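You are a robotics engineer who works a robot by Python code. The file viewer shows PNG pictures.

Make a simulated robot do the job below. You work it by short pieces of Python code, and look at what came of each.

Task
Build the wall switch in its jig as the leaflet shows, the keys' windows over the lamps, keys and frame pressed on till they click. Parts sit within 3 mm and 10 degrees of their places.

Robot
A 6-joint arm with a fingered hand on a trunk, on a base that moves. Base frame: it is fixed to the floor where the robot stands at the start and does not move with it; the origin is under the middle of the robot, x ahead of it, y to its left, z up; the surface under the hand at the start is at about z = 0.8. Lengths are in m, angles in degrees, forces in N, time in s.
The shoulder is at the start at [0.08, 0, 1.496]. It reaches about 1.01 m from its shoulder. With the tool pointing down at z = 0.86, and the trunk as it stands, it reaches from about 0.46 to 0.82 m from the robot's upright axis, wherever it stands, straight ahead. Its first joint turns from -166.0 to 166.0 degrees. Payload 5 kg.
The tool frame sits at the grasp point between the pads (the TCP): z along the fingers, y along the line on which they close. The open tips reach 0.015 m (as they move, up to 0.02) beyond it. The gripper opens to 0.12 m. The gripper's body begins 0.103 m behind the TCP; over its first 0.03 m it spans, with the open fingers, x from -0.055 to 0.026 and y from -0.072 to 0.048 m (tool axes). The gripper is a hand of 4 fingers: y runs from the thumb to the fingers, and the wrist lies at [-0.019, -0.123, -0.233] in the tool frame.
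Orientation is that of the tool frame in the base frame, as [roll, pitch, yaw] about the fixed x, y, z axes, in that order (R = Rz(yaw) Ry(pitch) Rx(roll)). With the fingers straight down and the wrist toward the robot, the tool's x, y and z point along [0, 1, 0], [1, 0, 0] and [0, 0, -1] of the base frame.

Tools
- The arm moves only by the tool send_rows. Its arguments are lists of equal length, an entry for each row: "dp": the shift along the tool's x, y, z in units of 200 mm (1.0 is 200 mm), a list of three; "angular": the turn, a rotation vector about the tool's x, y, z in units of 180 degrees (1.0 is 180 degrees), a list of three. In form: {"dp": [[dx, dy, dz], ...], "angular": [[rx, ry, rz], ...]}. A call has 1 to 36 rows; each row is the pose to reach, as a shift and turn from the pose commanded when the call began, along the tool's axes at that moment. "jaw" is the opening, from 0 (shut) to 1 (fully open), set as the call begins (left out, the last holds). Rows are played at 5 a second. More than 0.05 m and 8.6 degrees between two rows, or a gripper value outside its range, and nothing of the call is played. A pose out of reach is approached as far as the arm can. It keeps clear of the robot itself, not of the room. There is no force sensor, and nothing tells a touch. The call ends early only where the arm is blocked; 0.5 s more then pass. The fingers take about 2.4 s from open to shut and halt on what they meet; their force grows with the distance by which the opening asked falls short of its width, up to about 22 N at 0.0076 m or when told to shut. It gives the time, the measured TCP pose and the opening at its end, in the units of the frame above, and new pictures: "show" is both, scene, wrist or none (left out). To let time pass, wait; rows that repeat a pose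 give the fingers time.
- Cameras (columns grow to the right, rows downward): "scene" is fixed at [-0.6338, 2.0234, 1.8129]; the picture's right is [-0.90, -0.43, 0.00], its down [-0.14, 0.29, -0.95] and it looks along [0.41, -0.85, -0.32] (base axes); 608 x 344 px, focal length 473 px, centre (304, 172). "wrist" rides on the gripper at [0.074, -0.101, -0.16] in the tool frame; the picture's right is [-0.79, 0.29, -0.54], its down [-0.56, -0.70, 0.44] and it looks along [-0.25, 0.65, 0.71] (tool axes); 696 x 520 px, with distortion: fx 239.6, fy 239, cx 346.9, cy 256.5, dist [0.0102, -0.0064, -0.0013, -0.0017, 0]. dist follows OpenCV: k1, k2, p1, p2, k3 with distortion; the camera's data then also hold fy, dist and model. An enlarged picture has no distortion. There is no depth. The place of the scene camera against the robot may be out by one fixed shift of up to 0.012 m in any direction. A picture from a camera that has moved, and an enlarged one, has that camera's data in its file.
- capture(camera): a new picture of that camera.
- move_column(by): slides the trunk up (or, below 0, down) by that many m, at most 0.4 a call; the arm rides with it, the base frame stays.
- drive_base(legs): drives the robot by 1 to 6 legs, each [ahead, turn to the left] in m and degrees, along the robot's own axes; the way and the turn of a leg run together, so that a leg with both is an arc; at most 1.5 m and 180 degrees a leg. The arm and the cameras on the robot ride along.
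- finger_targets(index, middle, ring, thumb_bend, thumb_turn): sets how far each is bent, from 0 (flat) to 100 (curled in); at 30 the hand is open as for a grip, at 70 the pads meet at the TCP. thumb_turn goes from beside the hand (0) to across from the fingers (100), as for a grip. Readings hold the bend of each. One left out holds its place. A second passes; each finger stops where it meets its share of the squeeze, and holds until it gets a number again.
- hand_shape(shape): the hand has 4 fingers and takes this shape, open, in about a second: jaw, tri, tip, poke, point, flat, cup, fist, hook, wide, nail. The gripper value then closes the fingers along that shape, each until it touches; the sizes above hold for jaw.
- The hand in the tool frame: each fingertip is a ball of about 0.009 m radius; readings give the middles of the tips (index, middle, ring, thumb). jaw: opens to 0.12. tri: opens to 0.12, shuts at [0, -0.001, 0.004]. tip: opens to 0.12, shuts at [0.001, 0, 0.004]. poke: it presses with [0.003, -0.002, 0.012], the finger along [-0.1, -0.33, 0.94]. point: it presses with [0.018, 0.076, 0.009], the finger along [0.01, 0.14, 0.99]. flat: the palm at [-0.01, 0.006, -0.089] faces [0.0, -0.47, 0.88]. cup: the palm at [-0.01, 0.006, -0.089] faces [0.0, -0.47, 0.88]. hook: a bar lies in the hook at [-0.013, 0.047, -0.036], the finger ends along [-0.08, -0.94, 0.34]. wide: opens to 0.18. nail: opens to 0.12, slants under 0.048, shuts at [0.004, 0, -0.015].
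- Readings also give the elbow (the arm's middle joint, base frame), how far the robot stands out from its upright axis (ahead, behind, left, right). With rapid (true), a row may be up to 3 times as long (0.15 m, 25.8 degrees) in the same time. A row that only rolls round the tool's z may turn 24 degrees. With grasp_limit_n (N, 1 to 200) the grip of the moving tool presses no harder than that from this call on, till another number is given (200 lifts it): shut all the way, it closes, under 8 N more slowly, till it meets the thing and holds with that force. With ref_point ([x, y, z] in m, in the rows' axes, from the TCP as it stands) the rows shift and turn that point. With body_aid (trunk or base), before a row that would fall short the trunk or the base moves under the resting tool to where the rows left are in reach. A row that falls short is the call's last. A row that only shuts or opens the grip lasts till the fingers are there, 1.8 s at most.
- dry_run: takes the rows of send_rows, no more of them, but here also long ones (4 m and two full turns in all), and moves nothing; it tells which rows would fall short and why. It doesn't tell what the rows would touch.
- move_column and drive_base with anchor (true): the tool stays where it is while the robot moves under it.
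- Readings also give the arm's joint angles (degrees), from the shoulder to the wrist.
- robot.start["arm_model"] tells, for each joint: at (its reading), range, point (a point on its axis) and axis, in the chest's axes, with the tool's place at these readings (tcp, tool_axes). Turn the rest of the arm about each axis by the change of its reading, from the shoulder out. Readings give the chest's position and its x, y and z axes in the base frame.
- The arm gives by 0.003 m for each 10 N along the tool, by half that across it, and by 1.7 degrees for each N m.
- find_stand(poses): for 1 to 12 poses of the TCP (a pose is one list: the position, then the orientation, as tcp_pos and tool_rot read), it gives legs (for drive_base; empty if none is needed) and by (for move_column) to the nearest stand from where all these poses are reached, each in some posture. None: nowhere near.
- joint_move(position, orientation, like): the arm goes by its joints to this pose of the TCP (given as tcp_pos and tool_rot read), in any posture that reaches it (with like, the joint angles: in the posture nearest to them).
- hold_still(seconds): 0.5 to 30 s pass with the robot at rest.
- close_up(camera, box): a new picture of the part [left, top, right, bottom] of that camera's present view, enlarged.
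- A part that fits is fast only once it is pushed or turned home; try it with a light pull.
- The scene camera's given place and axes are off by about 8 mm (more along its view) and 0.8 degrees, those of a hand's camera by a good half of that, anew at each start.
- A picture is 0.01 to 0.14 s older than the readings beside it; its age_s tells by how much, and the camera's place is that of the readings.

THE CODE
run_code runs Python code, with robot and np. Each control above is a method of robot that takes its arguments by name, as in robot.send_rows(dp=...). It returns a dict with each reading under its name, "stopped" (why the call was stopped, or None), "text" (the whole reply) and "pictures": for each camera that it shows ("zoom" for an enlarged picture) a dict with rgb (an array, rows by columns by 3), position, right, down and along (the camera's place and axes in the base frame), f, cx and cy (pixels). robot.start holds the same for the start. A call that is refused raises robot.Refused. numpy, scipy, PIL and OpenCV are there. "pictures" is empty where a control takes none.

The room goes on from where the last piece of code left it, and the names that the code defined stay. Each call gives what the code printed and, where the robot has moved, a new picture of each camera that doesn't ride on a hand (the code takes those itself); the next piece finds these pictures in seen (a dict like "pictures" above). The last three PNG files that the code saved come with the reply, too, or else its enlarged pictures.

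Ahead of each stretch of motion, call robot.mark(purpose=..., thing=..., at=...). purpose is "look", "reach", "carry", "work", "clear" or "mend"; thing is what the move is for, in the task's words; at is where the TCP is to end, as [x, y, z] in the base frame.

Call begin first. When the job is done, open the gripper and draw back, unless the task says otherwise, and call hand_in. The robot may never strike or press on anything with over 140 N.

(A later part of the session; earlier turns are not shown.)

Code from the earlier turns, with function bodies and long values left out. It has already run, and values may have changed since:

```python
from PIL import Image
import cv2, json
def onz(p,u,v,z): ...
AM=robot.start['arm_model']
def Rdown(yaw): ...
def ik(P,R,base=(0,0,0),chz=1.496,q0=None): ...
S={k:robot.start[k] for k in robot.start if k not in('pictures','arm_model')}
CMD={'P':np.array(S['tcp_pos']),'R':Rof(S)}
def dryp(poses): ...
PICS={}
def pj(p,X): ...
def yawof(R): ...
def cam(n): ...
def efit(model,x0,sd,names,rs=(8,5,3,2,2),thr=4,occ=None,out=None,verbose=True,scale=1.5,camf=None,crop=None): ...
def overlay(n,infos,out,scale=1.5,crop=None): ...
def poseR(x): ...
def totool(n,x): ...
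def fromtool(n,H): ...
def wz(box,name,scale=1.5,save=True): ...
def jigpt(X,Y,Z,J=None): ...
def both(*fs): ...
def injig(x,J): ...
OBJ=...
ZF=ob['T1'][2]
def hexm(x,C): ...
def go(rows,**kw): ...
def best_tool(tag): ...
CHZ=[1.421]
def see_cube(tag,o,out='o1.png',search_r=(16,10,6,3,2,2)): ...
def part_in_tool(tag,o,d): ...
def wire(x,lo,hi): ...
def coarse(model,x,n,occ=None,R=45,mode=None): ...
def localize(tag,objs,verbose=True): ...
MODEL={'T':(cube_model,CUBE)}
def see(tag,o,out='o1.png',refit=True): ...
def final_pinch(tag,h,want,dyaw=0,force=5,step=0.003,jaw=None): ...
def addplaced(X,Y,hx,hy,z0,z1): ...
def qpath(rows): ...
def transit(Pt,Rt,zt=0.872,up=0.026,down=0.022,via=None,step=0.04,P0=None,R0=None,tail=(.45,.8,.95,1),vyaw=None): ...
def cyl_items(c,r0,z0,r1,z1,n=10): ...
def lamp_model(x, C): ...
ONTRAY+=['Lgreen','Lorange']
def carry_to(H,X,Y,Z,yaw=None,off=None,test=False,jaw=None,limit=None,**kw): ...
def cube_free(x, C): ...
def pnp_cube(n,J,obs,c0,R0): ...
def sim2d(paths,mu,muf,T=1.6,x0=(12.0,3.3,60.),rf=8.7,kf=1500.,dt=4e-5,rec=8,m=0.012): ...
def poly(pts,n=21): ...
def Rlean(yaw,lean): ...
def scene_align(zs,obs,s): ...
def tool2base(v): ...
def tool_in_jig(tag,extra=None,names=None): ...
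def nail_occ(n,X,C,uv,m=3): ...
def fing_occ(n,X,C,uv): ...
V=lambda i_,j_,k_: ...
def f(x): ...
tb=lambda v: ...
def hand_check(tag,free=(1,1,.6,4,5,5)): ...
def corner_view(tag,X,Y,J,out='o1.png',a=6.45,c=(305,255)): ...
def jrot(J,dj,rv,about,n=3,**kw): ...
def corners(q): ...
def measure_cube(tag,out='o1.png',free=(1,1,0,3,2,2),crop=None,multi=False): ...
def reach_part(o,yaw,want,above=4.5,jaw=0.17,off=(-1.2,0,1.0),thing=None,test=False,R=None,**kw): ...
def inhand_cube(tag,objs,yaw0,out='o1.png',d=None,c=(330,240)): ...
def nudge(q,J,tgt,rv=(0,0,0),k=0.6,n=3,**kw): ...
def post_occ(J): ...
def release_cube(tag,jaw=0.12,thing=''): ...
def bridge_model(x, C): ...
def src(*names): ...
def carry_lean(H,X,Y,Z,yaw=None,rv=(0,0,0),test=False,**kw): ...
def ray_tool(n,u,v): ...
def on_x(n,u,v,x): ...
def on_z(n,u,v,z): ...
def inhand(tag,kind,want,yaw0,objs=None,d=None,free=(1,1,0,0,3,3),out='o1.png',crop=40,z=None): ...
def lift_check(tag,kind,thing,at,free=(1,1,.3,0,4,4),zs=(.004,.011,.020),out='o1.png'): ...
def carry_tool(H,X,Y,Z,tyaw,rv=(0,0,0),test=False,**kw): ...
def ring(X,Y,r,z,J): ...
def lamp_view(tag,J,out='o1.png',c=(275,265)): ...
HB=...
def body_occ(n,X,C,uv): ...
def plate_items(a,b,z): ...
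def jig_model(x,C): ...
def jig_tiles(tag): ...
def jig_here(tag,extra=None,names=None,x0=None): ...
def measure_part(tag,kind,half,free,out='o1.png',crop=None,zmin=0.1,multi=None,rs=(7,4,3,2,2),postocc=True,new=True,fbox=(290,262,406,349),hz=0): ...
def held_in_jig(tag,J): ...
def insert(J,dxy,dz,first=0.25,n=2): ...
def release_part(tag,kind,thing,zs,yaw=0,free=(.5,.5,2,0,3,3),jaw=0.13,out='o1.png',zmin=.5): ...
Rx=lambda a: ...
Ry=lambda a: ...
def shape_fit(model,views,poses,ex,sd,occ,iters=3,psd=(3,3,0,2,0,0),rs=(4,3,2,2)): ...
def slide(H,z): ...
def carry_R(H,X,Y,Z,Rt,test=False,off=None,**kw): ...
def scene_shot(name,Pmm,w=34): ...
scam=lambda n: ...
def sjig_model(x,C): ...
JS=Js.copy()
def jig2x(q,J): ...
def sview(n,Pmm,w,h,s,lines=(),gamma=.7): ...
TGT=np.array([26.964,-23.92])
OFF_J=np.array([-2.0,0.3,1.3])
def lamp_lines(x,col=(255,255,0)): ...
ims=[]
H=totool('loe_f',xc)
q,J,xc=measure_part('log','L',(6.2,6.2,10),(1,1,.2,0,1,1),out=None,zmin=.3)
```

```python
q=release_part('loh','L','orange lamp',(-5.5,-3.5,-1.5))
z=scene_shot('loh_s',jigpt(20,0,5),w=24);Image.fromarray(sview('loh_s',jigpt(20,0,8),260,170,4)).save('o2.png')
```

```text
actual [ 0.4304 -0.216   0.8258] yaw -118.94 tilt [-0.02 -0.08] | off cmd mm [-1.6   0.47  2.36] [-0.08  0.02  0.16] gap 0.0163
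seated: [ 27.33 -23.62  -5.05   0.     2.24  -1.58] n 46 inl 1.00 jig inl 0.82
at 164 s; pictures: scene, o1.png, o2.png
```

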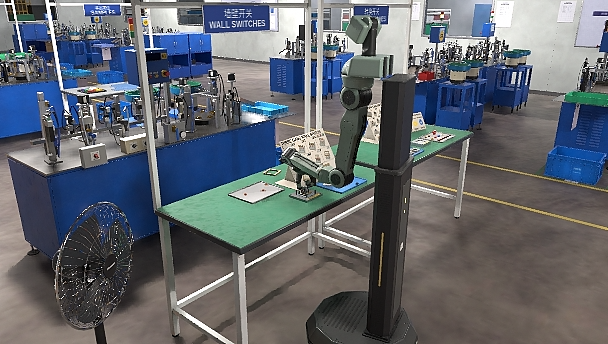

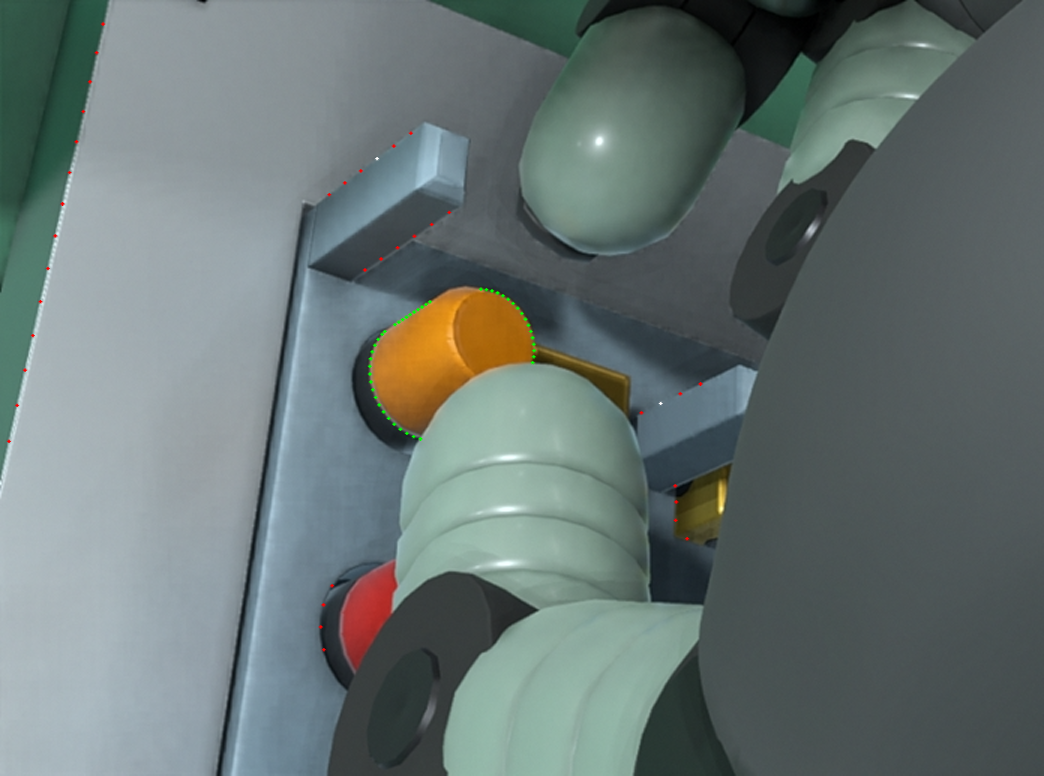

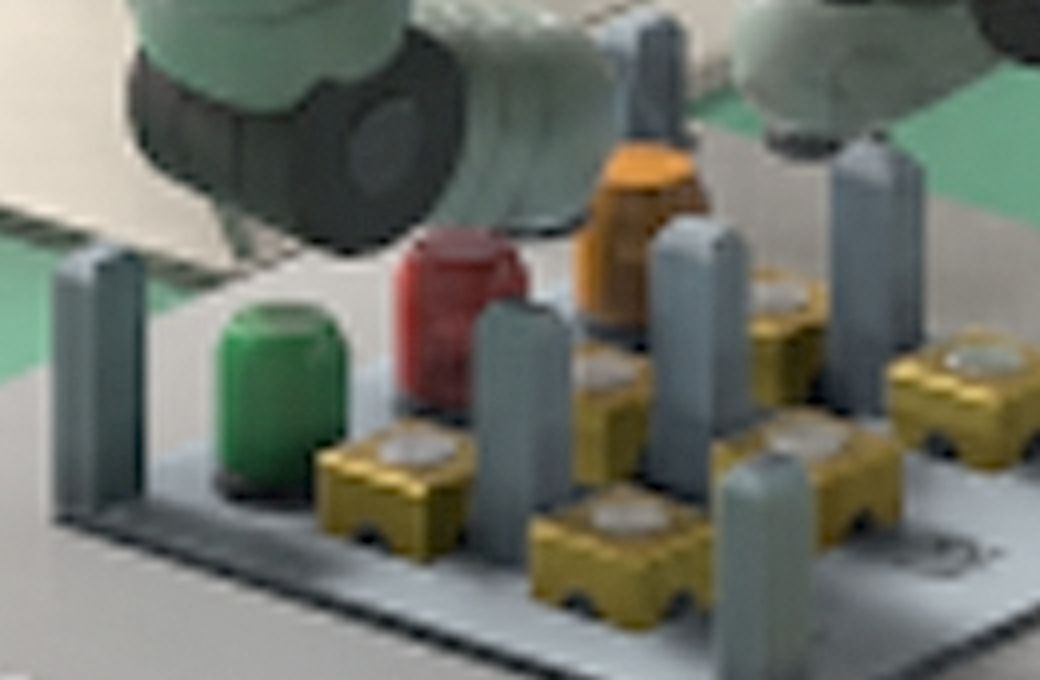

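```python
addplaced(26.96,-23.92,5.2,5.2,0,14.5)
Image.fromarray(PICS['loh']['rgb']).resize((1392,1040),Image.LANCZOS).save('o1.png')
print(AM['range'],AM['at'])
for chz in(1.30,1.36,1.421,1.48,1.55):
    print(chz,[ik(jigpt(3.5,Y-4,z)/1000,Rdown(-14.6),chz=chz,q0=[-20,-10,0,110,-20,-70,20])[0].round(1).tolist() for Y,z in((24,8),(-24,8))])
```

```text
[[-164.0, 164.0], [-66.0, 124.0], [0.0, 0.0], [2.0, 147.0], [-164.0, 164.0], [-115.0, 115.0], [-172.0, 172.0]] [10.83, 23.27, 0.0, 93.8, 6.58, -80.62, -9.76]
1.3 [[35.2, -9.5, 0.0, 135.1, 12.2, -90.4, -16.6], [44.1, -6.6, 0.0, 132.4, 17.3, -92.4, -23.6]]
1.36 [[35.2, -13.3, 0.0, 127.4, 12.5, -79.2, -19.1], [44.1, -10.3, 0.0, 124.9, 17.4, -81.7, -26.9]]
1.421 [[35.2, -15.3, 0.0, 118.5, 13.2, -68.6, -21.6], [44.1, -12.3, 0.0, 116.1, 18.2, -71.5, -30.3]]
1.48 [[35.2, -15.5, 0.0, 108.9, 14.3, -58.9, -24.2], [44.1, -12.7, 0.0, 106.5, 19.6, -62.0, -33.8]]
1.55 [[35.2, -14.0, 0.0, 95.7, 16.6, -47.8, -28.1], [44.1, -11.2, 0.0, 93.4, 22.4, -51.1, -38.8]]
at 164 s; pictures: o1.png
```

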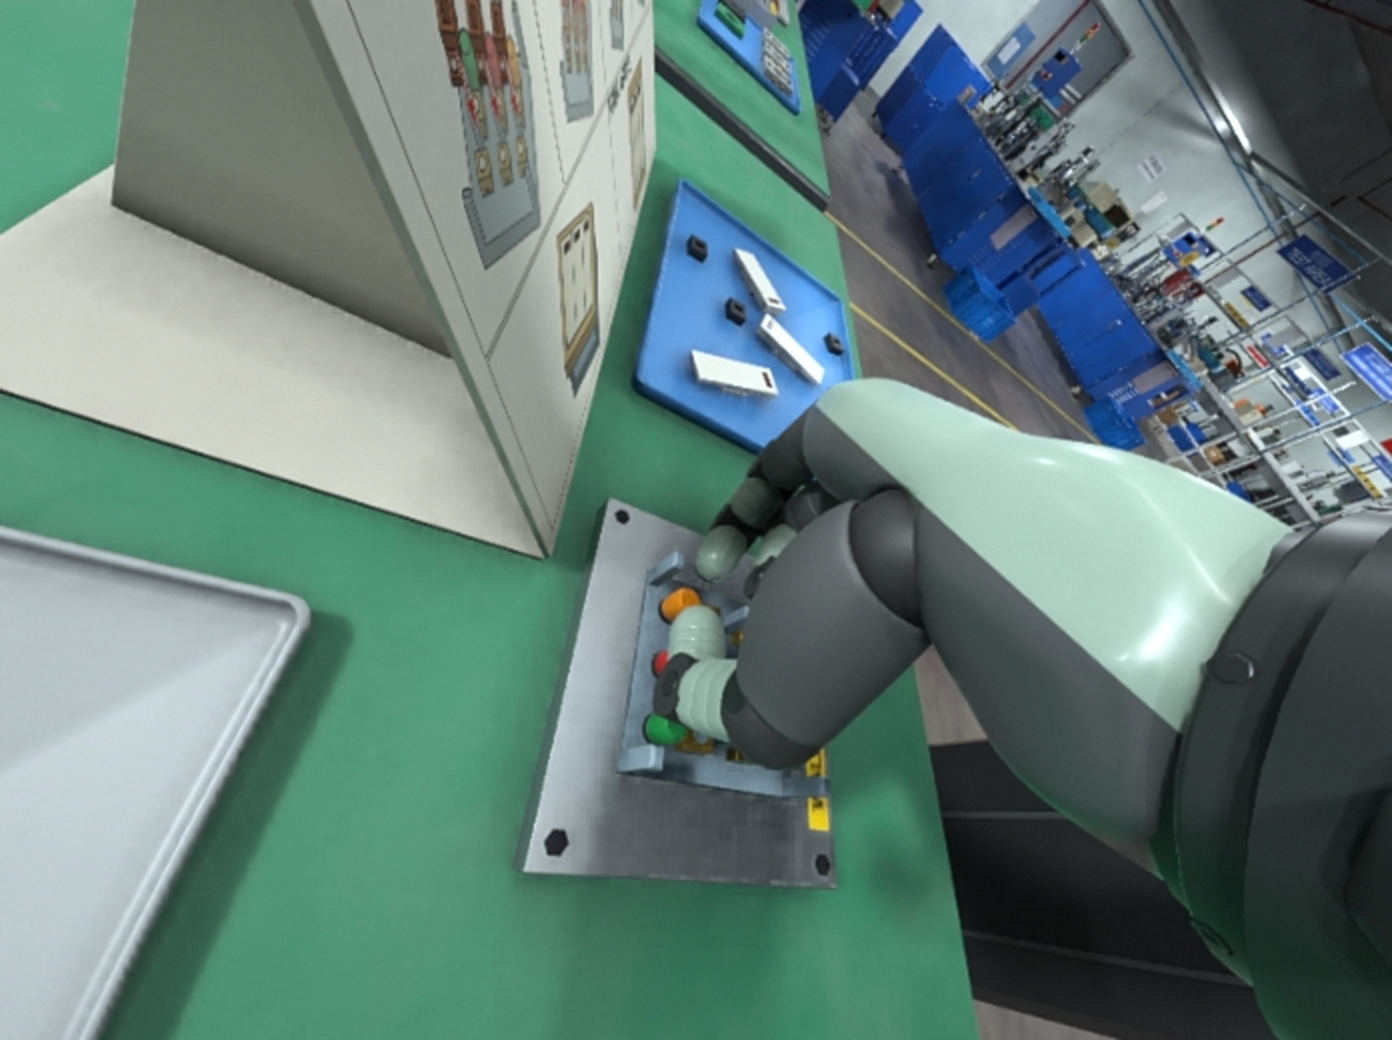

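```python
wz([325,105,441,192],'loh_k1',save=False);wz([325,135,441,222],'loh_k2',save=False)
Image.fromarray(cv2.resize(PICS['loh_k1']['rgb'],None,fx=2,fy=2,interpolation=cv2.INTER_CUBIC)).save('o1.png')
Image.fromarray(cv2.resize(PICS['loh_k2']['rgb'],None,fx=2,fy=2,interpolation=cv2.INTER_CUBIC)).save('o2.png')
z=scene_shot('loh_sk',[320,-480,812],w=60);Image.fromarray(cv2.resize(z['rgb'],None,fx=2.3,fy=2.3,interpolation=cv2.INTER_CUBIC)).save('o3.png')
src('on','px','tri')
```

```text
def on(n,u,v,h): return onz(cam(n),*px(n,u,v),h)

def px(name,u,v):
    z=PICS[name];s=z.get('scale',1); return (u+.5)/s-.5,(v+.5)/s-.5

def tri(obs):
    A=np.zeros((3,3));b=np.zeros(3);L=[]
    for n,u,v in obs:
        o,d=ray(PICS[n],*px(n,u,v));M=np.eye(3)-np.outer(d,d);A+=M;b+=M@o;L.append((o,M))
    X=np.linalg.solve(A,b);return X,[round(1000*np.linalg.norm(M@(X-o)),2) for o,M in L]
at 164 s; pictures: o1.png, o2.png, o3.png
```

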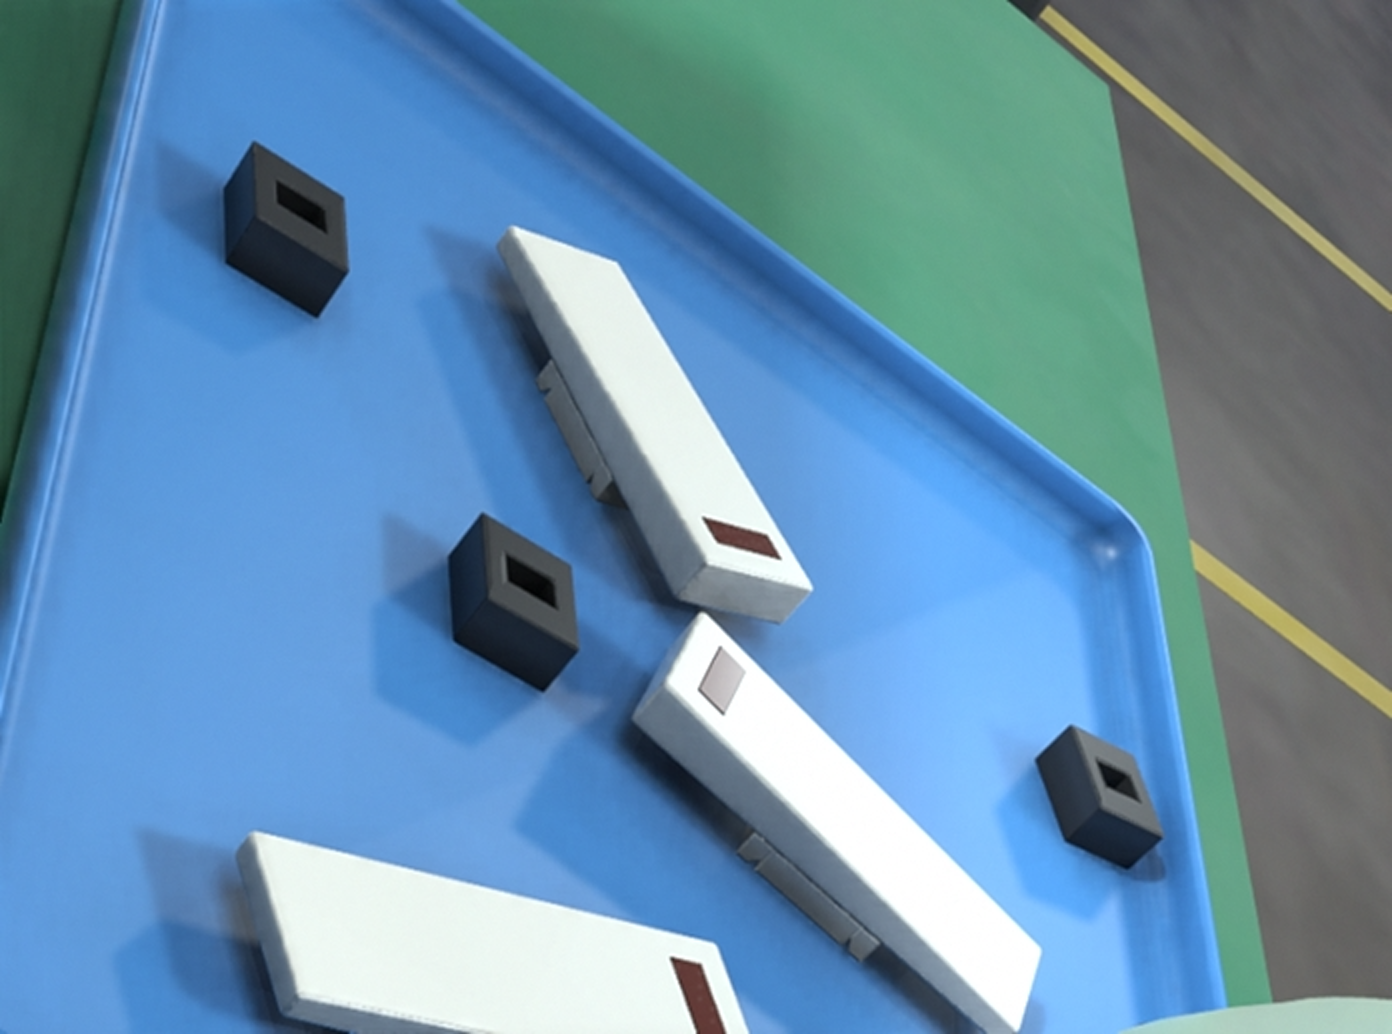

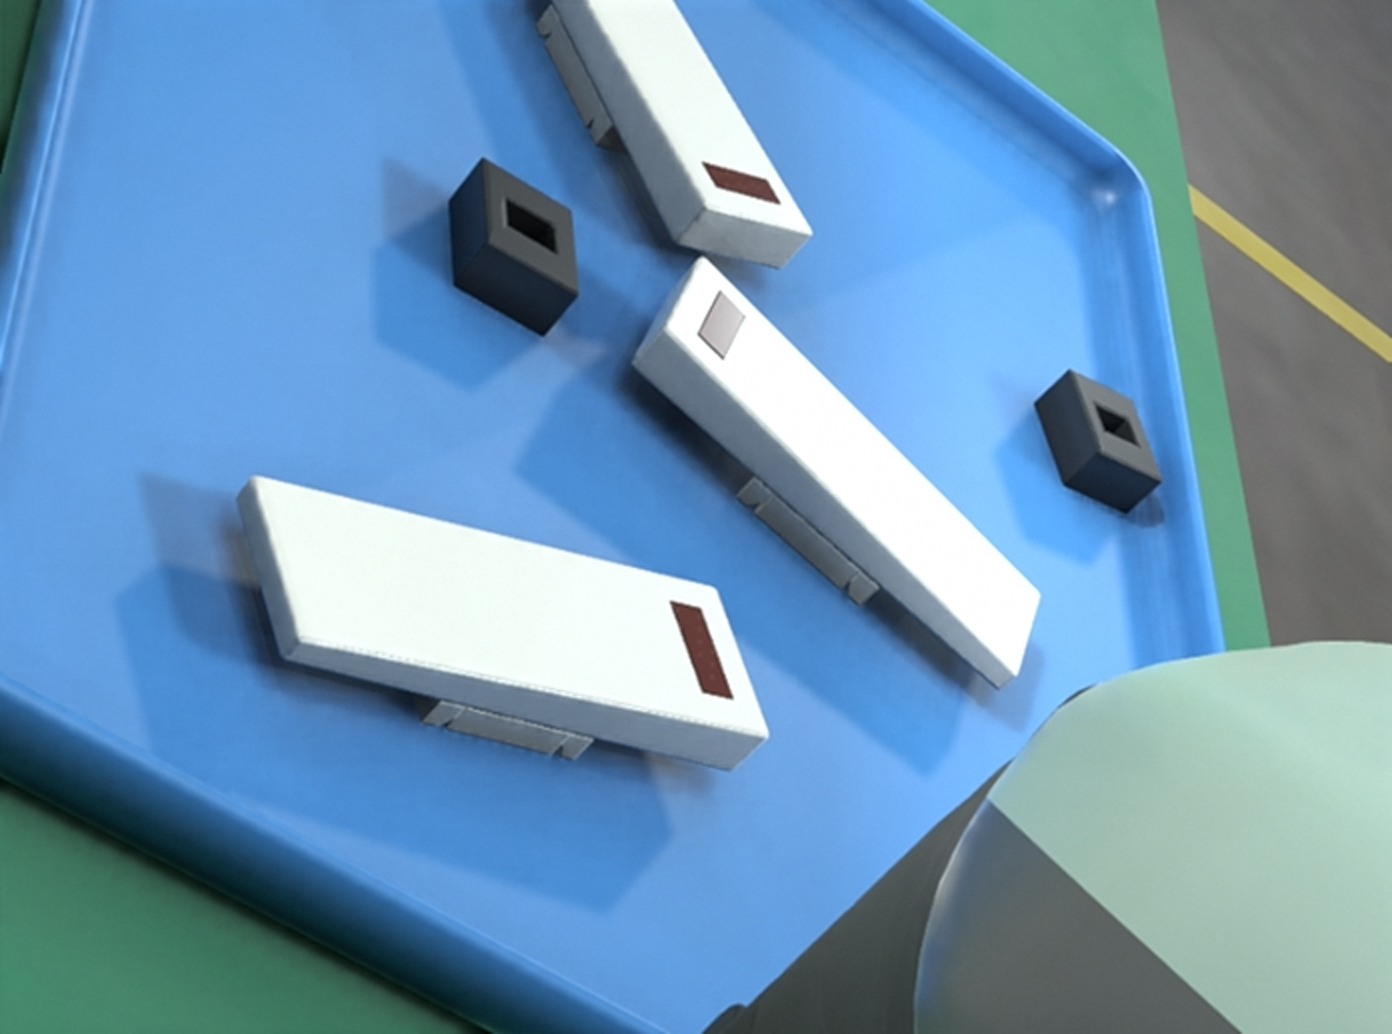

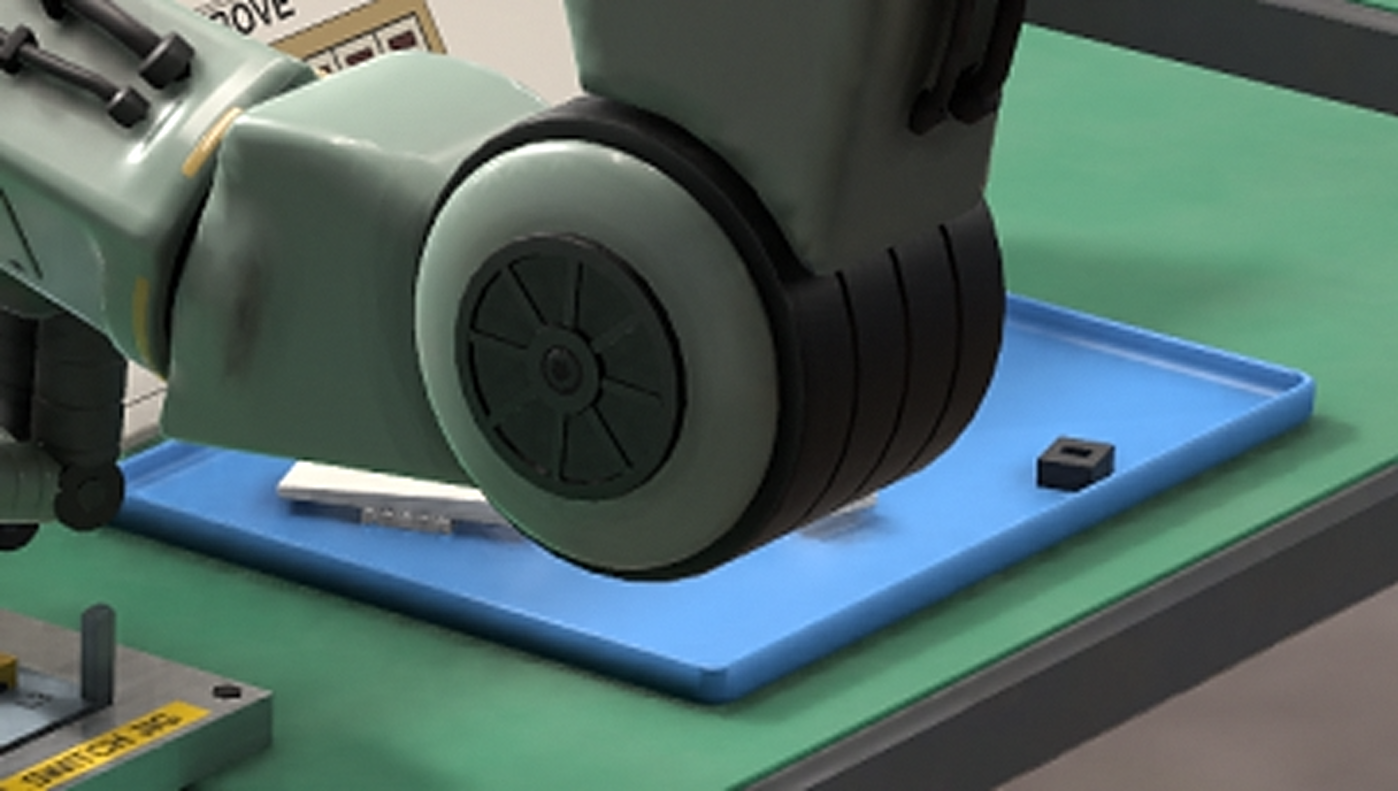

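```python
def o2(n,u,v,z): return onz(cam(n),(u+.5)/2-.5,(v+.5)/2-.5,z/1000)*1000
def hgt(n,bot,top,z0=ZF):
    B=o2(n,*bot,z0);zs=np.arange(0,25,.05);e=[np.linalg.norm(o2(n,*top,z0+z)[:2]-B[:2]) for z in zs];return zs[np.argmin(e)],round(min(e),2)
n='loh_k1'
BL={'A':([(254,143),(342,195),(348,270),(256,218)],[((223,188),(254,143)),((226,262),(256,218)),((318,317),(348,270))]),
'B':([(484,513),(572,567),(578,650),(487,597)],[((448,557),(484,513)),((453,638),(487,597)),((543,691),(578,650))]),
'C':([(1072,725),(1133,757),(1162,838),(1099,806)],[((1035,760),(1072,725)),((1066,838),(1099,806)),((1127,868),(1162,838))])}
for k,(t,hs) in BL.items():
    hh=[hgt(n,a,b) for a,b in hs];h=np.mean([a for a,b in hh]);T=np.array([o2(n,*p,ZF+h) for p in t]);d=np.roll(T,-1,0)-T
    print(k,hh,T.mean(0).round(1),np.linalg.norm(d,axis=1).round(1),np.degrees(np.arctan2(d[:,1],d[:,0])).round(1))
for n,s,b,t in(('loh_k2',[(418,720),(572,760)],[(237,497),(287,659),(730,770)],[(253,476),(300,642),(768,738),(714,585)]),('loh_k2',[(737,494),(860,604)],[(999,689),(633,362)],[(1016,674),(664,322),(702,257),(1041,595)]),('loh_k1',[(536,380),(595,499)],[(498,247),(678,598),(780,624)],[(513,227),(710,563),(813,588),(616,261)])):
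    Sx=np.array([o2(n,*p,ZF) for p in s]);print('socket',Sx.round(1),np.linalg.norm(Sx[0]-Sx[1]))
    for z in(4,5,6): print(z,np.array([o2(n,*p,ZF+z) for p in b]).round(1).tolist())
    print('thick',[hgt(n,p,q_,ZF+5) for p,q_ in zip(b,t)])
```

```text
A [(np.float64(7.4), np.float64(0.32)), (np.float64(7.15), np.float64(0.2)), (np.float64(7.550000000000001), np.float64(0.2))] [ 367.3 -518.9  814.1] [14.3 17.3 14.7 17.6] [175.9  83.1  -3.2 -98. ]
B [(np.float64(7.75), np.float64(0.2)), (np.float64(7.25), np.float64(0.13)), (np.float64(7.4), np.float64(0.04))] [ 341.  -460.7  814.2] [14.5 17.3 14.6 17.6] [ 170.2   80.    -8.7 -100.5]
C [(np.float64(7.800000000000001), np.float64(0.07)), (np.float64(7.0), np.float64(0.17)), (np.float64(7.1000000000000005), np.float64(0.16))] [ 219.6 -480.8  814. ] [14.1 17.6 14.4 17.5] [178.8  89.   -1.3 -91.9]
socket [[ 371.3 -372.6  806.7]
 [ 348.3 -374.8  806.7]] 23.02586770487258
4 [[395.1, -392.6, 810.7], [392.1, -370.3, 810.7], [326.1, -377.8, 810.7]]
5 [[395.9, -391.3, 811.7], [392.9, -369.2, 811.7], [327.3, -376.6, 811.7]]
6 [[396.7, -390.0, 812.7], [393.8, -368.0, 812.7], [328.5, -375.4, 812.7]]
thick [(np.float64(3.35), np.float64(0.04)), (np.float64(2.7), np.float64(0.12)), (np.float64(6.6000000000000005), np.float64(0.3))]
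socket [[ 305.3 -435.7  806.7]
 [ 286.  -423.7  806.7]] 22.689179381285562
4 [[266.9, -412.4, 810.7], [324.1, -447.5, 810.7]]
5 [[268.4, -411.0, 811.7], [325.3, -445.9, 811.7]]
6 [[270.0, -409.7, 812.7], [326.5, -444.4, 812.7]]
thick [(np.float64(3.2), np.float64(0.03)), (np.float64(6.8500000000000005), np.float64(0.42))]
socket [[ 320.6 -521.5  806.7]
 [ 314.8 -499.5  806.7]] 22.690797877048986
4 [[326.1, -542.5, 810.7], [308.0, -478.7, 810.7], [286.9, -484.4, 810.7]]
5 [[327.3, -540.4, 811.7], [309.3, -476.9, 811.7], [288.3, -482.6, 811.7]]
6 [[328.5, -538.3, 812.7], [310.6, -475.2, 812.7], [289.8, -480.8, 812.7]]
thick [(np.float64(3.5500000000000003), np.float64(0.08)), (np.float64(6.65), np.float64(0.18)), (np.float64(7.0), np.float64(0.06))]
at 164 s; pictures: none, as the robot has not moved
```

```python
LE=np.array([[.487,-.243,.804],[.638,-.28,1.07]])
def full_lines(n,lines,s=1):
    im=cv2.resize(PICS[n]['rgb'],None,fx=s,fy=s,interpolation=cv2.INTER_CUBIC).copy()
    for L,col in lines:
        L=np.array(L,float);L=np.vstack([np.linspace(a,b,12) for a,b in zip(L[:-1],L[1:])]);c=cam(n);k=(L-c['position'])@c['along']>.03;uv=(pj(c,L[k])+.5)*s-.5
        uv=uv[(abs(uv-[348*s,260*s])<[900*s,900*s]).all(1)]
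        if len(uv)>1: cv2.polylines(im,[np.round(uv*16).astype(np.int32)],False,col,1,cv2.LINE_AA,4)
    return im
ims=[full_lines(n,[(LE,(255,0,0))]) for n in('loa','lra','t4a','lga')]
Image.fromarray(np.vstack([np.hstack(ims[:2]),np.hstack(ims[2:])])).save('o1.png')
z=scene_shot('loh_sl',[560,-260,950],w=130);im=cv2.resize(z['rgb'],None,fx=2,fy=2,interpolation=cv2.INTER_CUBIC).copy();uv=pj(z,LE)*2;cv2.polylines(im,[np.round(uv).astype(np.int32)],False,(255,0,0),1,cv2.LINE_AA);Image.fromarray(im).save('o2.png')
```

```text
at 164 s; pictures: o1.png, o2.png
```

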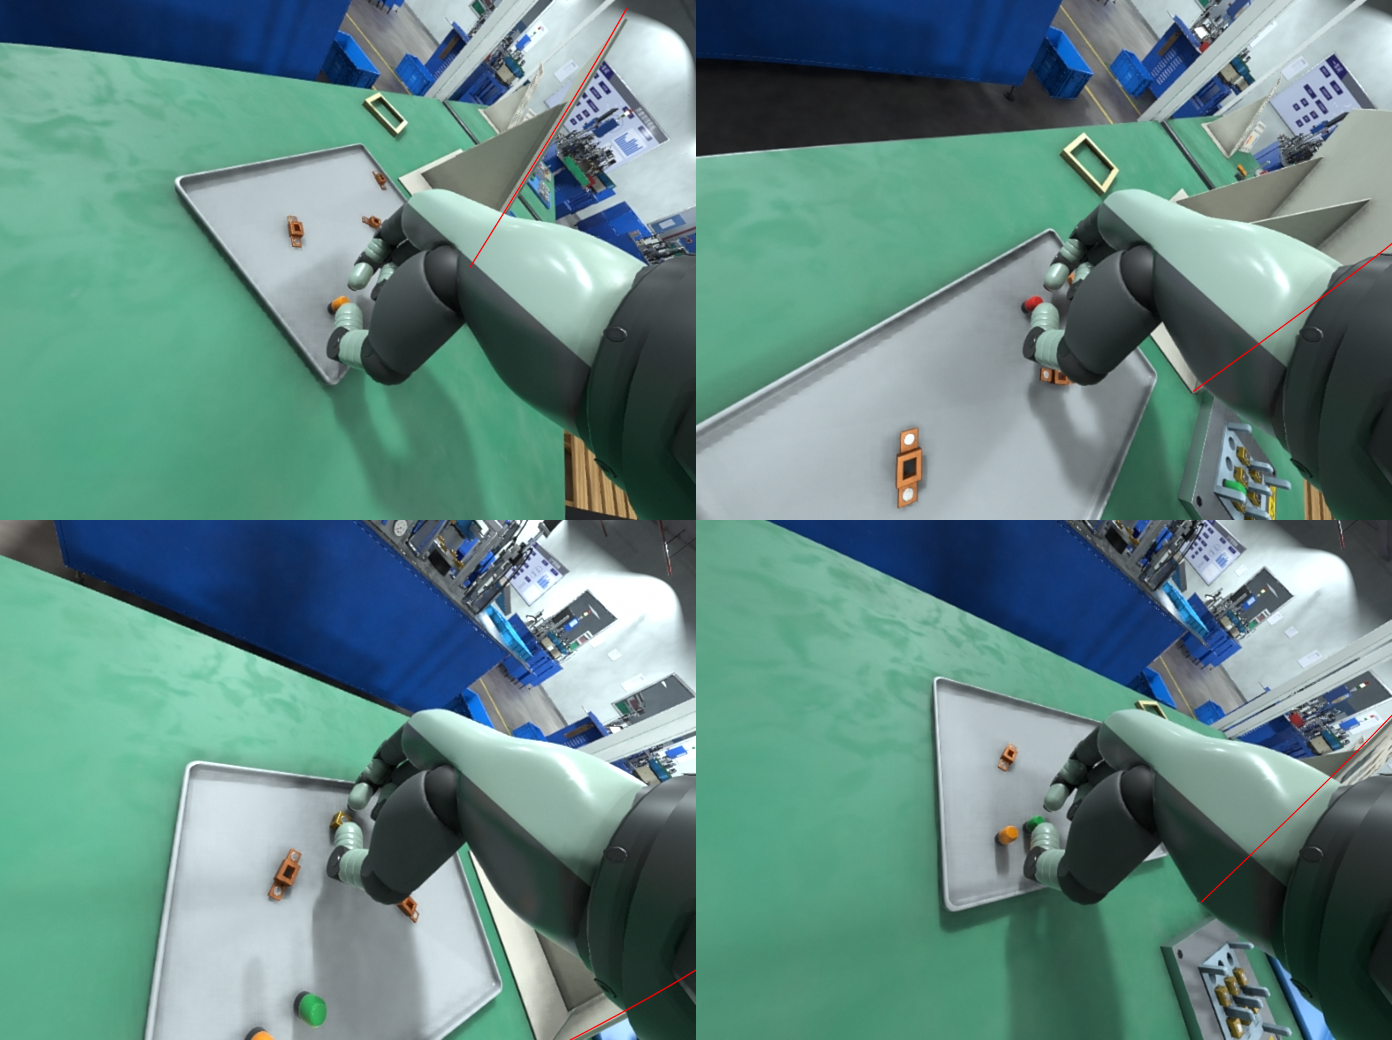

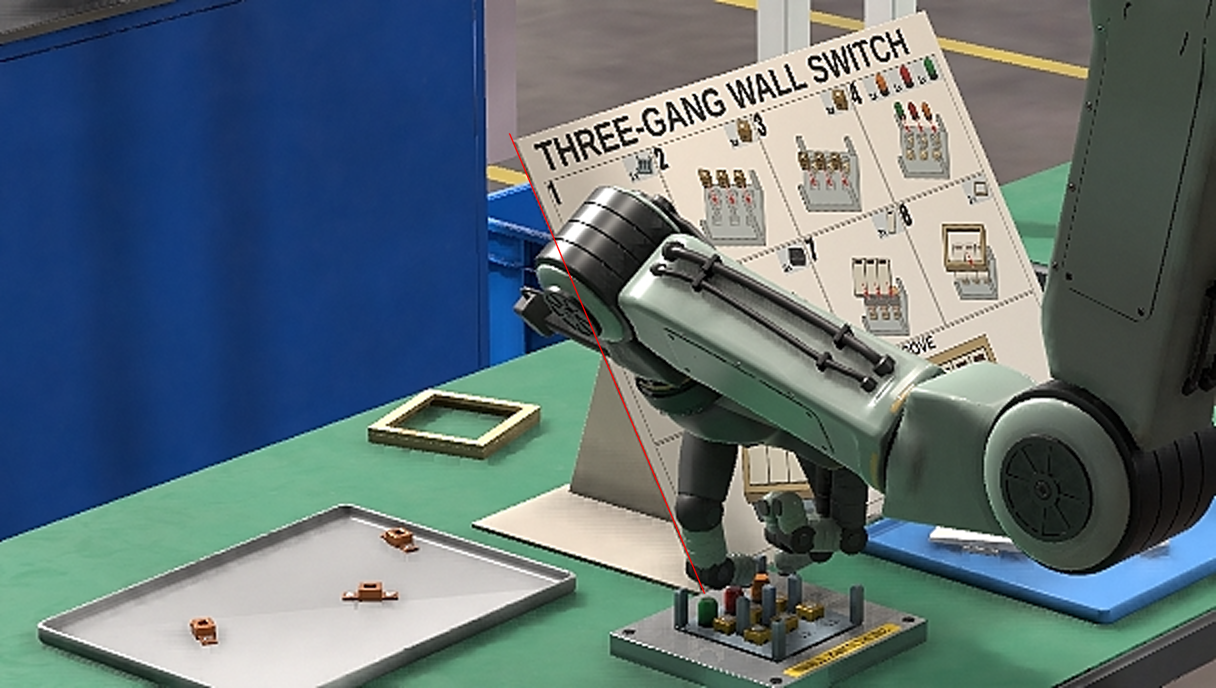

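```python
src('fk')
HS=np.array([(5,29,-19,11),(6,52,-42,12),(6,42,-88,14),(-14,48,-55,12),(-38,44,-62,12),(-45,32,-98,15),(-45,0,-80,14),(0,-43,-29,14),(0,-55,-65,16),(0,-45,-100,22),
 (-35,25,-120,25),(3,25,-120,25),(-33,-15,-122,25),(3,-15,-122,25),(-32,-48,-125,26),(2,-48,-125,26),(-17,-55,-165,45),(-18,-90,-200,48),(-19,-123,-233,58),(74,-105,-168,36),(40,-110,-190,35)],float)
LB=np.array([487,-243,804.]);LU=np.array([-.252,-.968,0]);LV=np.array([636,-280,1066.])-LB;LV-=LU*(LV@LU);LH=np.linalg.norm(LV);LV/=LH;LW=452;LN=np.cross(LU,LV)
def d_leaf(p):
    q=p-LB;a=np.clip(q@LU,0,LW);b=np.clip(q@LV,0,LH);d=np.linalg.norm(q-np.outer(a,LU)-np.outer(b,LV),axis=1)
    back=np.array([.968,-.252,0]);s=q@back;z=q[:,2]      # prop: wedge behind the sheet, 55 mm in from the edges
    inw=np.maximum.reduce([55-q@LU,q@LU-(LW-55),(s-(160-z*.25))*.97,z-205,z*.585-s]);return np.minimum(d,np.maximum(inw,0))
BASE=[0,0,0]
def arm_balls(P,R,q=None,base=None,chz=None):
    base=BASE if base is None else base;chz=CHZ[0] if chz is None else chz
    q,e,el=ik(P,R,base=base,chz=chz,q0=S['joint angles'] if q is None else q);pts=HS[:,:3]@R.T+np.array(P)*1000;r=HS[:,3];w=pts[18];el=el*1000
    sh=np.r_[np.array(base[:2])*1000+80*np.array([np.cos(np.radians(base[2])),np.sin(np.radians(base[2]))]),chz*1000]
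    fa=np.array([w+(el-w)*t for t in np.linspace(.12,1,8)]+[el+(sh-el)*t for t in(.2,.4,.6)])
    return np.vstack([pts,fa]),np.r_[r,[52]*7,68,65,65,65],q,e
def clear_leaf(P,R,**kw):
    p,r,q,e=arm_balls(P,R,**kw);d=d_leaf(p)-r;return round(float(d.min()),0),int(d.argmin()),q.round(0),round(e,1),round(float((p[21:,2]-r[21:]).min()))
for yw,ln in((-30.5,0),(-30.5,8),(-30.5,-8),(-120.5,0)):
    for z in(.805,.84): print(yw,ln,z,clear_leaf(np.array([.694,-.232,z]),Rdown(yw)@Ry(ln)))
for Y in(24,0,-24): print(Y,clear_leaf(jigpt(3.5,Y-4,30)/1000,Rdown(-14.6)))
```

```text
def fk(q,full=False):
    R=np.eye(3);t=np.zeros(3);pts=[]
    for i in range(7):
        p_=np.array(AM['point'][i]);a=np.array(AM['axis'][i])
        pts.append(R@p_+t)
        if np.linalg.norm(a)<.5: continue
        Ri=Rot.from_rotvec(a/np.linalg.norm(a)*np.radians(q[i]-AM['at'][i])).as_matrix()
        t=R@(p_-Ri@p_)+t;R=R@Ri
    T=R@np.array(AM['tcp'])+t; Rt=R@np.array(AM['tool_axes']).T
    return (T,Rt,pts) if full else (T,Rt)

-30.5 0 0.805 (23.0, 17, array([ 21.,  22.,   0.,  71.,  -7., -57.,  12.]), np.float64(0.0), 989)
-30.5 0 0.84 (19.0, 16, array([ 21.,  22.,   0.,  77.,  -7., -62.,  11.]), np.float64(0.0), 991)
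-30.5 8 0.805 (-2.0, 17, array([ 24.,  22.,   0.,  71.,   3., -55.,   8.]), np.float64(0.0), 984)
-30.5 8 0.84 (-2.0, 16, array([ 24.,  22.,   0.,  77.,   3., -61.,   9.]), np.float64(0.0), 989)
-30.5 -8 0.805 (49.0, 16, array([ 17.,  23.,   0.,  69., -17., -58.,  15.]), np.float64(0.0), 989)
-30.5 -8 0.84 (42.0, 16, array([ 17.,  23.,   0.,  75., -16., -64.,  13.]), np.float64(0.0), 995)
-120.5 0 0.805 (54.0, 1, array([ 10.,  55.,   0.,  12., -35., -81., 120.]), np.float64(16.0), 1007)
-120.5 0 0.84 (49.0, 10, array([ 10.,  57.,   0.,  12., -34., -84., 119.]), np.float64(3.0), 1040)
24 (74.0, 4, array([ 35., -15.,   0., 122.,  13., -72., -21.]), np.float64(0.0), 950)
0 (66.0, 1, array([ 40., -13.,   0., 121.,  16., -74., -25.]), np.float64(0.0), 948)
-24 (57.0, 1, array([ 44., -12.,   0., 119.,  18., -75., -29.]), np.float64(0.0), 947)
at 164 s; pictures: none, as the robot has not moved
```

```python
WB=np.array([3.9,-3.0,-2.3]);ONTRAY[:]=['B1','B2','B3']
def reach2(o,R,want,above=4.5,off=(-0.8,0.6,0.9),jaw=0.13,thing=None,test=False,**kw):
    Pg=(np.array(OBJ[o][:3])+[0,0,above]-R@np.array(want))/1000;kw.setdefault('up',0.024);kw.setdefault('tail',(.4,.75,.93,1))
    rows=transit(Pg-np.array(off)/1000,R,**kw);cl=[clear_leaf(a,b)[0] for a,b in rows];print('leaflet clearance',min(cl),'rows',len(rows))
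    if test: print(np.c_[[a for a,b in rows],[yawof(b) for a,b in rows],qpath(rows),cl].round(3));print(dryp(rows));return
    assert min(cl)>12
    robot.mark(purpose='reach',thing=thing,at=(Pg-[0,0,above/1000]).tolist())
    return go(rows,jaw=jaw)
reach2('B2',Rdown(-61.3-1.5),WB,zt=(.853,.845),via=(.55,-.16,.852),vyaw=-90,test=True)
```

```text
leaflet clearance 23.0 rows 14
[[   0.432   -0.216    0.831 -119.1     14.154    4.187   99.999  -38.3   -110.252   93.185    0.      66.   ]
 [   0.432   -0.216    0.847 -119.1     14.153    4.558  102.401  -38.977 -112.419   91.326    0.      74.   ]
 [   0.45    -0.211    0.852 -114.588   12.761    5.637  101.849  -39.105 -110.951   88.479    0.      60.   ]
 [   0.484   -0.196    0.853 -106.386    9.763    7.303   99.931  -38.847 -107.629   84.555    0.      35.   ]
 [   0.517   -0.173    0.853  -98.183    6.37     8.967   97.733  -38.377 -104.34    81.164    0.      23.   ]
 [   0.55    -0.16     0.852  -89.98     4.699   10.875   95.113  -37.506  -99.924   76.556    0.      36.   ]
 [   0.581   -0.158    0.851  -81.777    4.863   12.796   92.297  -36.004  -94.379   70.59     0.      39.   ]
 [   0.612   -0.158    0.848  -73.574    5.379   14.824   88.997  -33.978  -88.492   64.403    0.      49.   ]
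 [   0.646   -0.154    0.841  -65.842    5.657   17.552   83.795  -31.801  -82.168   59.166    0.      64.   ]
 [   0.663   -0.148    0.83   -62.8      5.276   19.141   79.677  -31.18   -78.643   58.239    0.      80.   ]
 [   0.663   -0.148    0.821  -62.8      5.276   19.103   78.258  -31.34   -77.398   59.011    0.      82.   ]
 [   0.663   -0.148    0.814  -62.8      5.276   19.099   76.975  -31.497  -76.299   59.701    0.      83.   ]
 [   0.663   -0.148    0.81   -62.8      5.276   19.107   76.299  -31.584  -75.73    60.061    0.      84.   ]
 [   0.663   -0.148    0.808  -62.8      5.276   19.112   76.034  -31.619  -75.508   60.201    0.      85.   ]]
every row is in reach
fingertips at the last pose, as now bent (base frame): [[0.674, -0.161, 0.823], [0.651, -0.149, 0.866], [0.629, -0.154, 0.874], [0.657, -0.129, 0.824]]
at 164 s; pictures: scene
```

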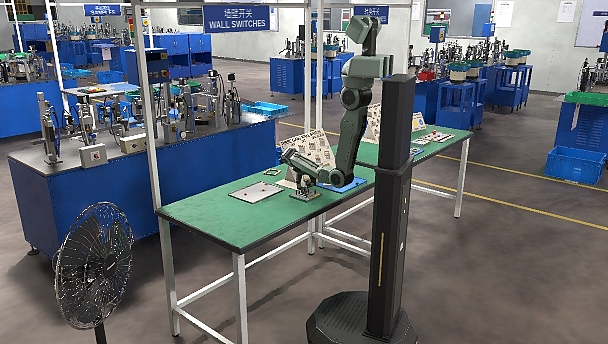

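```python
r=reach2('B2',Rdown(-61.3-1.5),WB,zt=(.853,.845),via=(.55,-.155,.852),vyaw=-90,thing='copper bridge')
def localize(tag,objs,verbose=True,zs=1.2):
    rows=[];c=cam(tag);C=c['position']*1000
    for o in objs:
        X=np.array(OBJ[o][:3])+[0,0,6];u=pj(c,X/1000)[0]
        if not(8<u[0]<688 and 8<u[1]<512) or (X-C)@c['along']<0: continue
        if cv2.pointPolygonTest(HB.astype(np.float32),(float(u[0]),float(u[1])),True)>8: continue
        l=float(np.clip(u[0]-58,0,580));t=float(np.clip(u[1]-44,0,433));n=tag+'_'+o;wz([l,t,l+116,t+87],n,save=False)
        model,ex=MODEL[o[0]];x=np.r_[OBJ[o],0,0,ex];oc=both(fing_occ,body_occ)
        try:
            x=coarse(model,x,n,oc)
            x,i=efit(model,x,[3,3,0,1,0,0]+[0]*len(ex),[n],occ=oc,rs=(6,3,2,2),verbose=False)
        except Exception as e: continue
        if i['n']>50 and i['inl']>.55: rows.append((o,(X-C)[:2]/(C-X)[2],x[:2]-np.array(OBJ[o][:2]),i['inl']))
    if not rows: print('no landmarks');return np.zeros(3)
    w=np.repeat([1/(.15+.25*(r[1]@r[1])) for r in rows],2)
    A=np.vstack([np.c_[-np.eye(2),-r[1]] for r in rows]);b=np.concatenate([r[2] for r in rows])
    A=np.vstack([A*w[:,None],np.diag([.4,.4,zs])]);b=np.r_[b*w,0,0,0];d=np.linalg.lstsq(A,b,rcond=None)[0]
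    if verbose: print('localize',[(r[0],r[2].round(2).tolist()) for r in rows],'d',d.round(2),'sd',np.sqrt(np.diag(np.linalg.inv(A.T@A))).round(2),'seen-cmd',((PICS[tag]['P']-CMD['P'])*1000+d).round(2))
    return d
h=see('b2a','B2')
```

```text
leaflet clearance 27.0 rows 14
actual [ 0.6621 -0.1454  0.8093] yaw -62.81 tilt [-0.13 -0.32] | off cmd mm [-0.98  2.13  1.31] [-0.32  0.13 -0.01] gap 0.0161
localize [('B1', [-0.29, 0.7])] d [ 0.28 -0.7   0.02] sd [0.28 0.23 0.83] seen-cmd [-0.7   1.43  1.33]
B2 n 126 inl 0.75 moved [0.42 0.97 0.   0.01]
part in tool [ 4.26 -2.99  2.6 ] yaw diff 91.6 fing [0.0035, 0.0174, -0.0154] [0.0028, -0.018, -0.0163]
at 168 s; pictures: scene, o1.png
```

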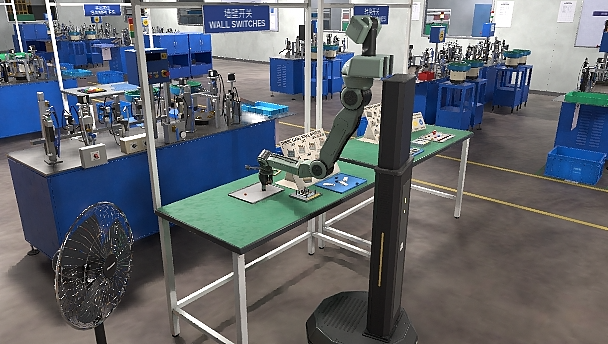

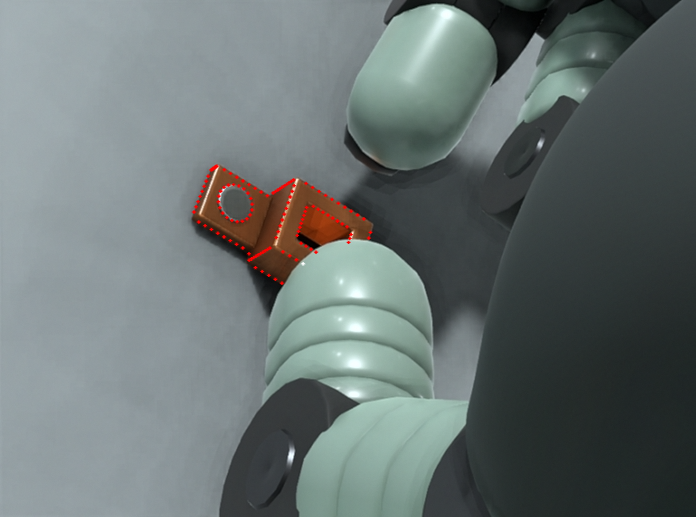

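```python
final_pinch('b2a',h,WB,force=4)
ONTRAY.remove('B2')
H=inhand('b2b','B',WB,OBJ['B2'][3],free=(1,1,0,4,2,2))
```

```text
part in tool [ 4.26 -2.99  2.6 ] want [ 3.9 -3.  -2.3]
down: tcp-cmd [0.9 1.9 0.6] [0.0035, 0.0174, -0.0154] [0.0028, -0.018, -0.0163]
pinched 0.0061 [0.0062, 0.0105, -0.0148] [0.0033, -0.0139, -0.0163]
actual [ 0.6606 -0.1476  0.805 ] yaw -62.85 tilt [-0.18 -0.38] | off cmd mm [-2.74 -0.18  1.85] [-0.38  0.18 -0.06] gap 0.0061
localize [('B1', [-1.66, -1.69])] d [1.64 1.69 0.02] sd [0.29 0.23 0.83] seen-cmd [-1.1   1.51  1.87]
fit [ 662.72 -143.01  806.72   31.82   -2.69    1.27    6.84    5.75    7.55   16.78    4.07    2.12    3.95    3.11   12.42    2.74    0.5 ] n 101/103 inl 0.75 med 0.53 sd [0.06 0.1  0.   0.32 0.96 0.46 0.   0.   0.   0.   0.   0.   0.   0.   0.   0.   0.  ]
H [ 3.91 -3.09 -1.76] yaw in hand 94.7 up in tool [ 0.7 -2.5]
at 170 s; pictures: scene, o1.png
```

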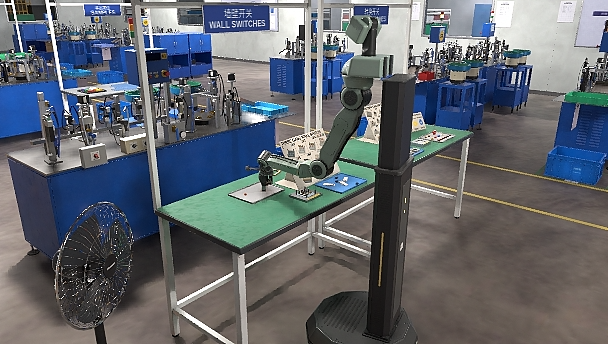

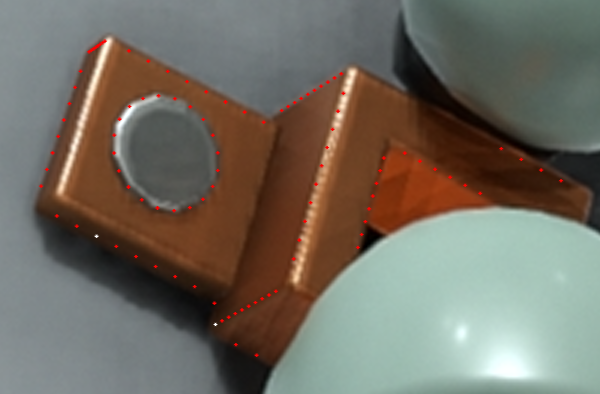

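```python
TGT=np.array([0,23.92]);H=slide(H,-2.3)
H=lift_check('b2c','B','copper bridge',(jigpt(*TGT,18)/1000),free=(1,1,.5,4,4,4))
def multi_fit(tag,kind,H0,free,occ=None,starts=((0,0,0),(0,4,0),(0,-4,0),(0,0,4),(0,0,-4)),out='o1.png',rs=(6,4,3,2,2)):
    model,ex=MODEL[kind];best=[];occ=occ or both(fing_occ,body_occ)
    for s in starts:
        y=np.r_[fromtool(tag+'_f',H0),ex];y[3:6]+=s;y=coarse(model,y,tag+'_f',occ,R=10)
        best.append(efit(model,y,list(free)+[0]*len(ex),[tag+'_f'],occ=occ,rs=rs,verbose=False))
        x,i=best[-1];print(s,totool(tag+'_f',x)[0].round(2),x[3:6].round(1),i['n'],round(i['inl'],2),round(i['med'],2))
    x,i=max(best,key=lambda k:k[1]['n']*k[1]['inl']);overlay(tag+'_f',[i],out,3,40);return totool(tag+'_f',x)
H=multi_fit('b2c','B',H,(1,1,.5,4,4,4))
```

```text
actual [ 0.6606 -0.1462  0.8253] yaw -62.81 tilt [-0.14 -0.31] | off cmd mm [-2.74  1.21  2.17] [-0.31  0.14 -0.01] gap 0.006
fit [ 662.6  -141.18  828.11   29.33   -2.21    2.63    6.84    5.75    7.55   16.78    4.07    2.12    3.95    3.11   12.42    2.74    0.5 ] n 104/105 inl 0.83 med 0.38 sd [0.04 0.28 0.37 0.28 0.65 0.44 0.   0.   0.   0.   0.   0.   0.   0.   0.   0.   0.  ]
[ 4.01 -3.52 -2.83] up in tool [ 2.3 -2.1] [0.0055, 0.0119, -0.0135] [0.0033, -0.0139, -0.0163] 0.006
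(0, 0, 0) [ 4.13 -3.77 -3.31] [29.3 -2.2  3.1] 104 0.85 0.37
(0, 4, 0) [ 4.13 -3.78 -3.26] [29.2 -2.   3. ] 104 0.86 0.38
(0, -4, 0) [ 4.11 -3.72 -3.24] [29.3 -2.4  3. ] 104 0.86 0.36
(0, 0, 4) [ 4.09 -3.71 -3.21] [29.3 -2.3  3.1] 104 0.86 0.37
(0, 0, -4) [ 4.15 -3.79 -3.19] [29.2 -2.1  2.6] 104 0.83 0.36
at 171 s; pictures: scene, o1.png
```

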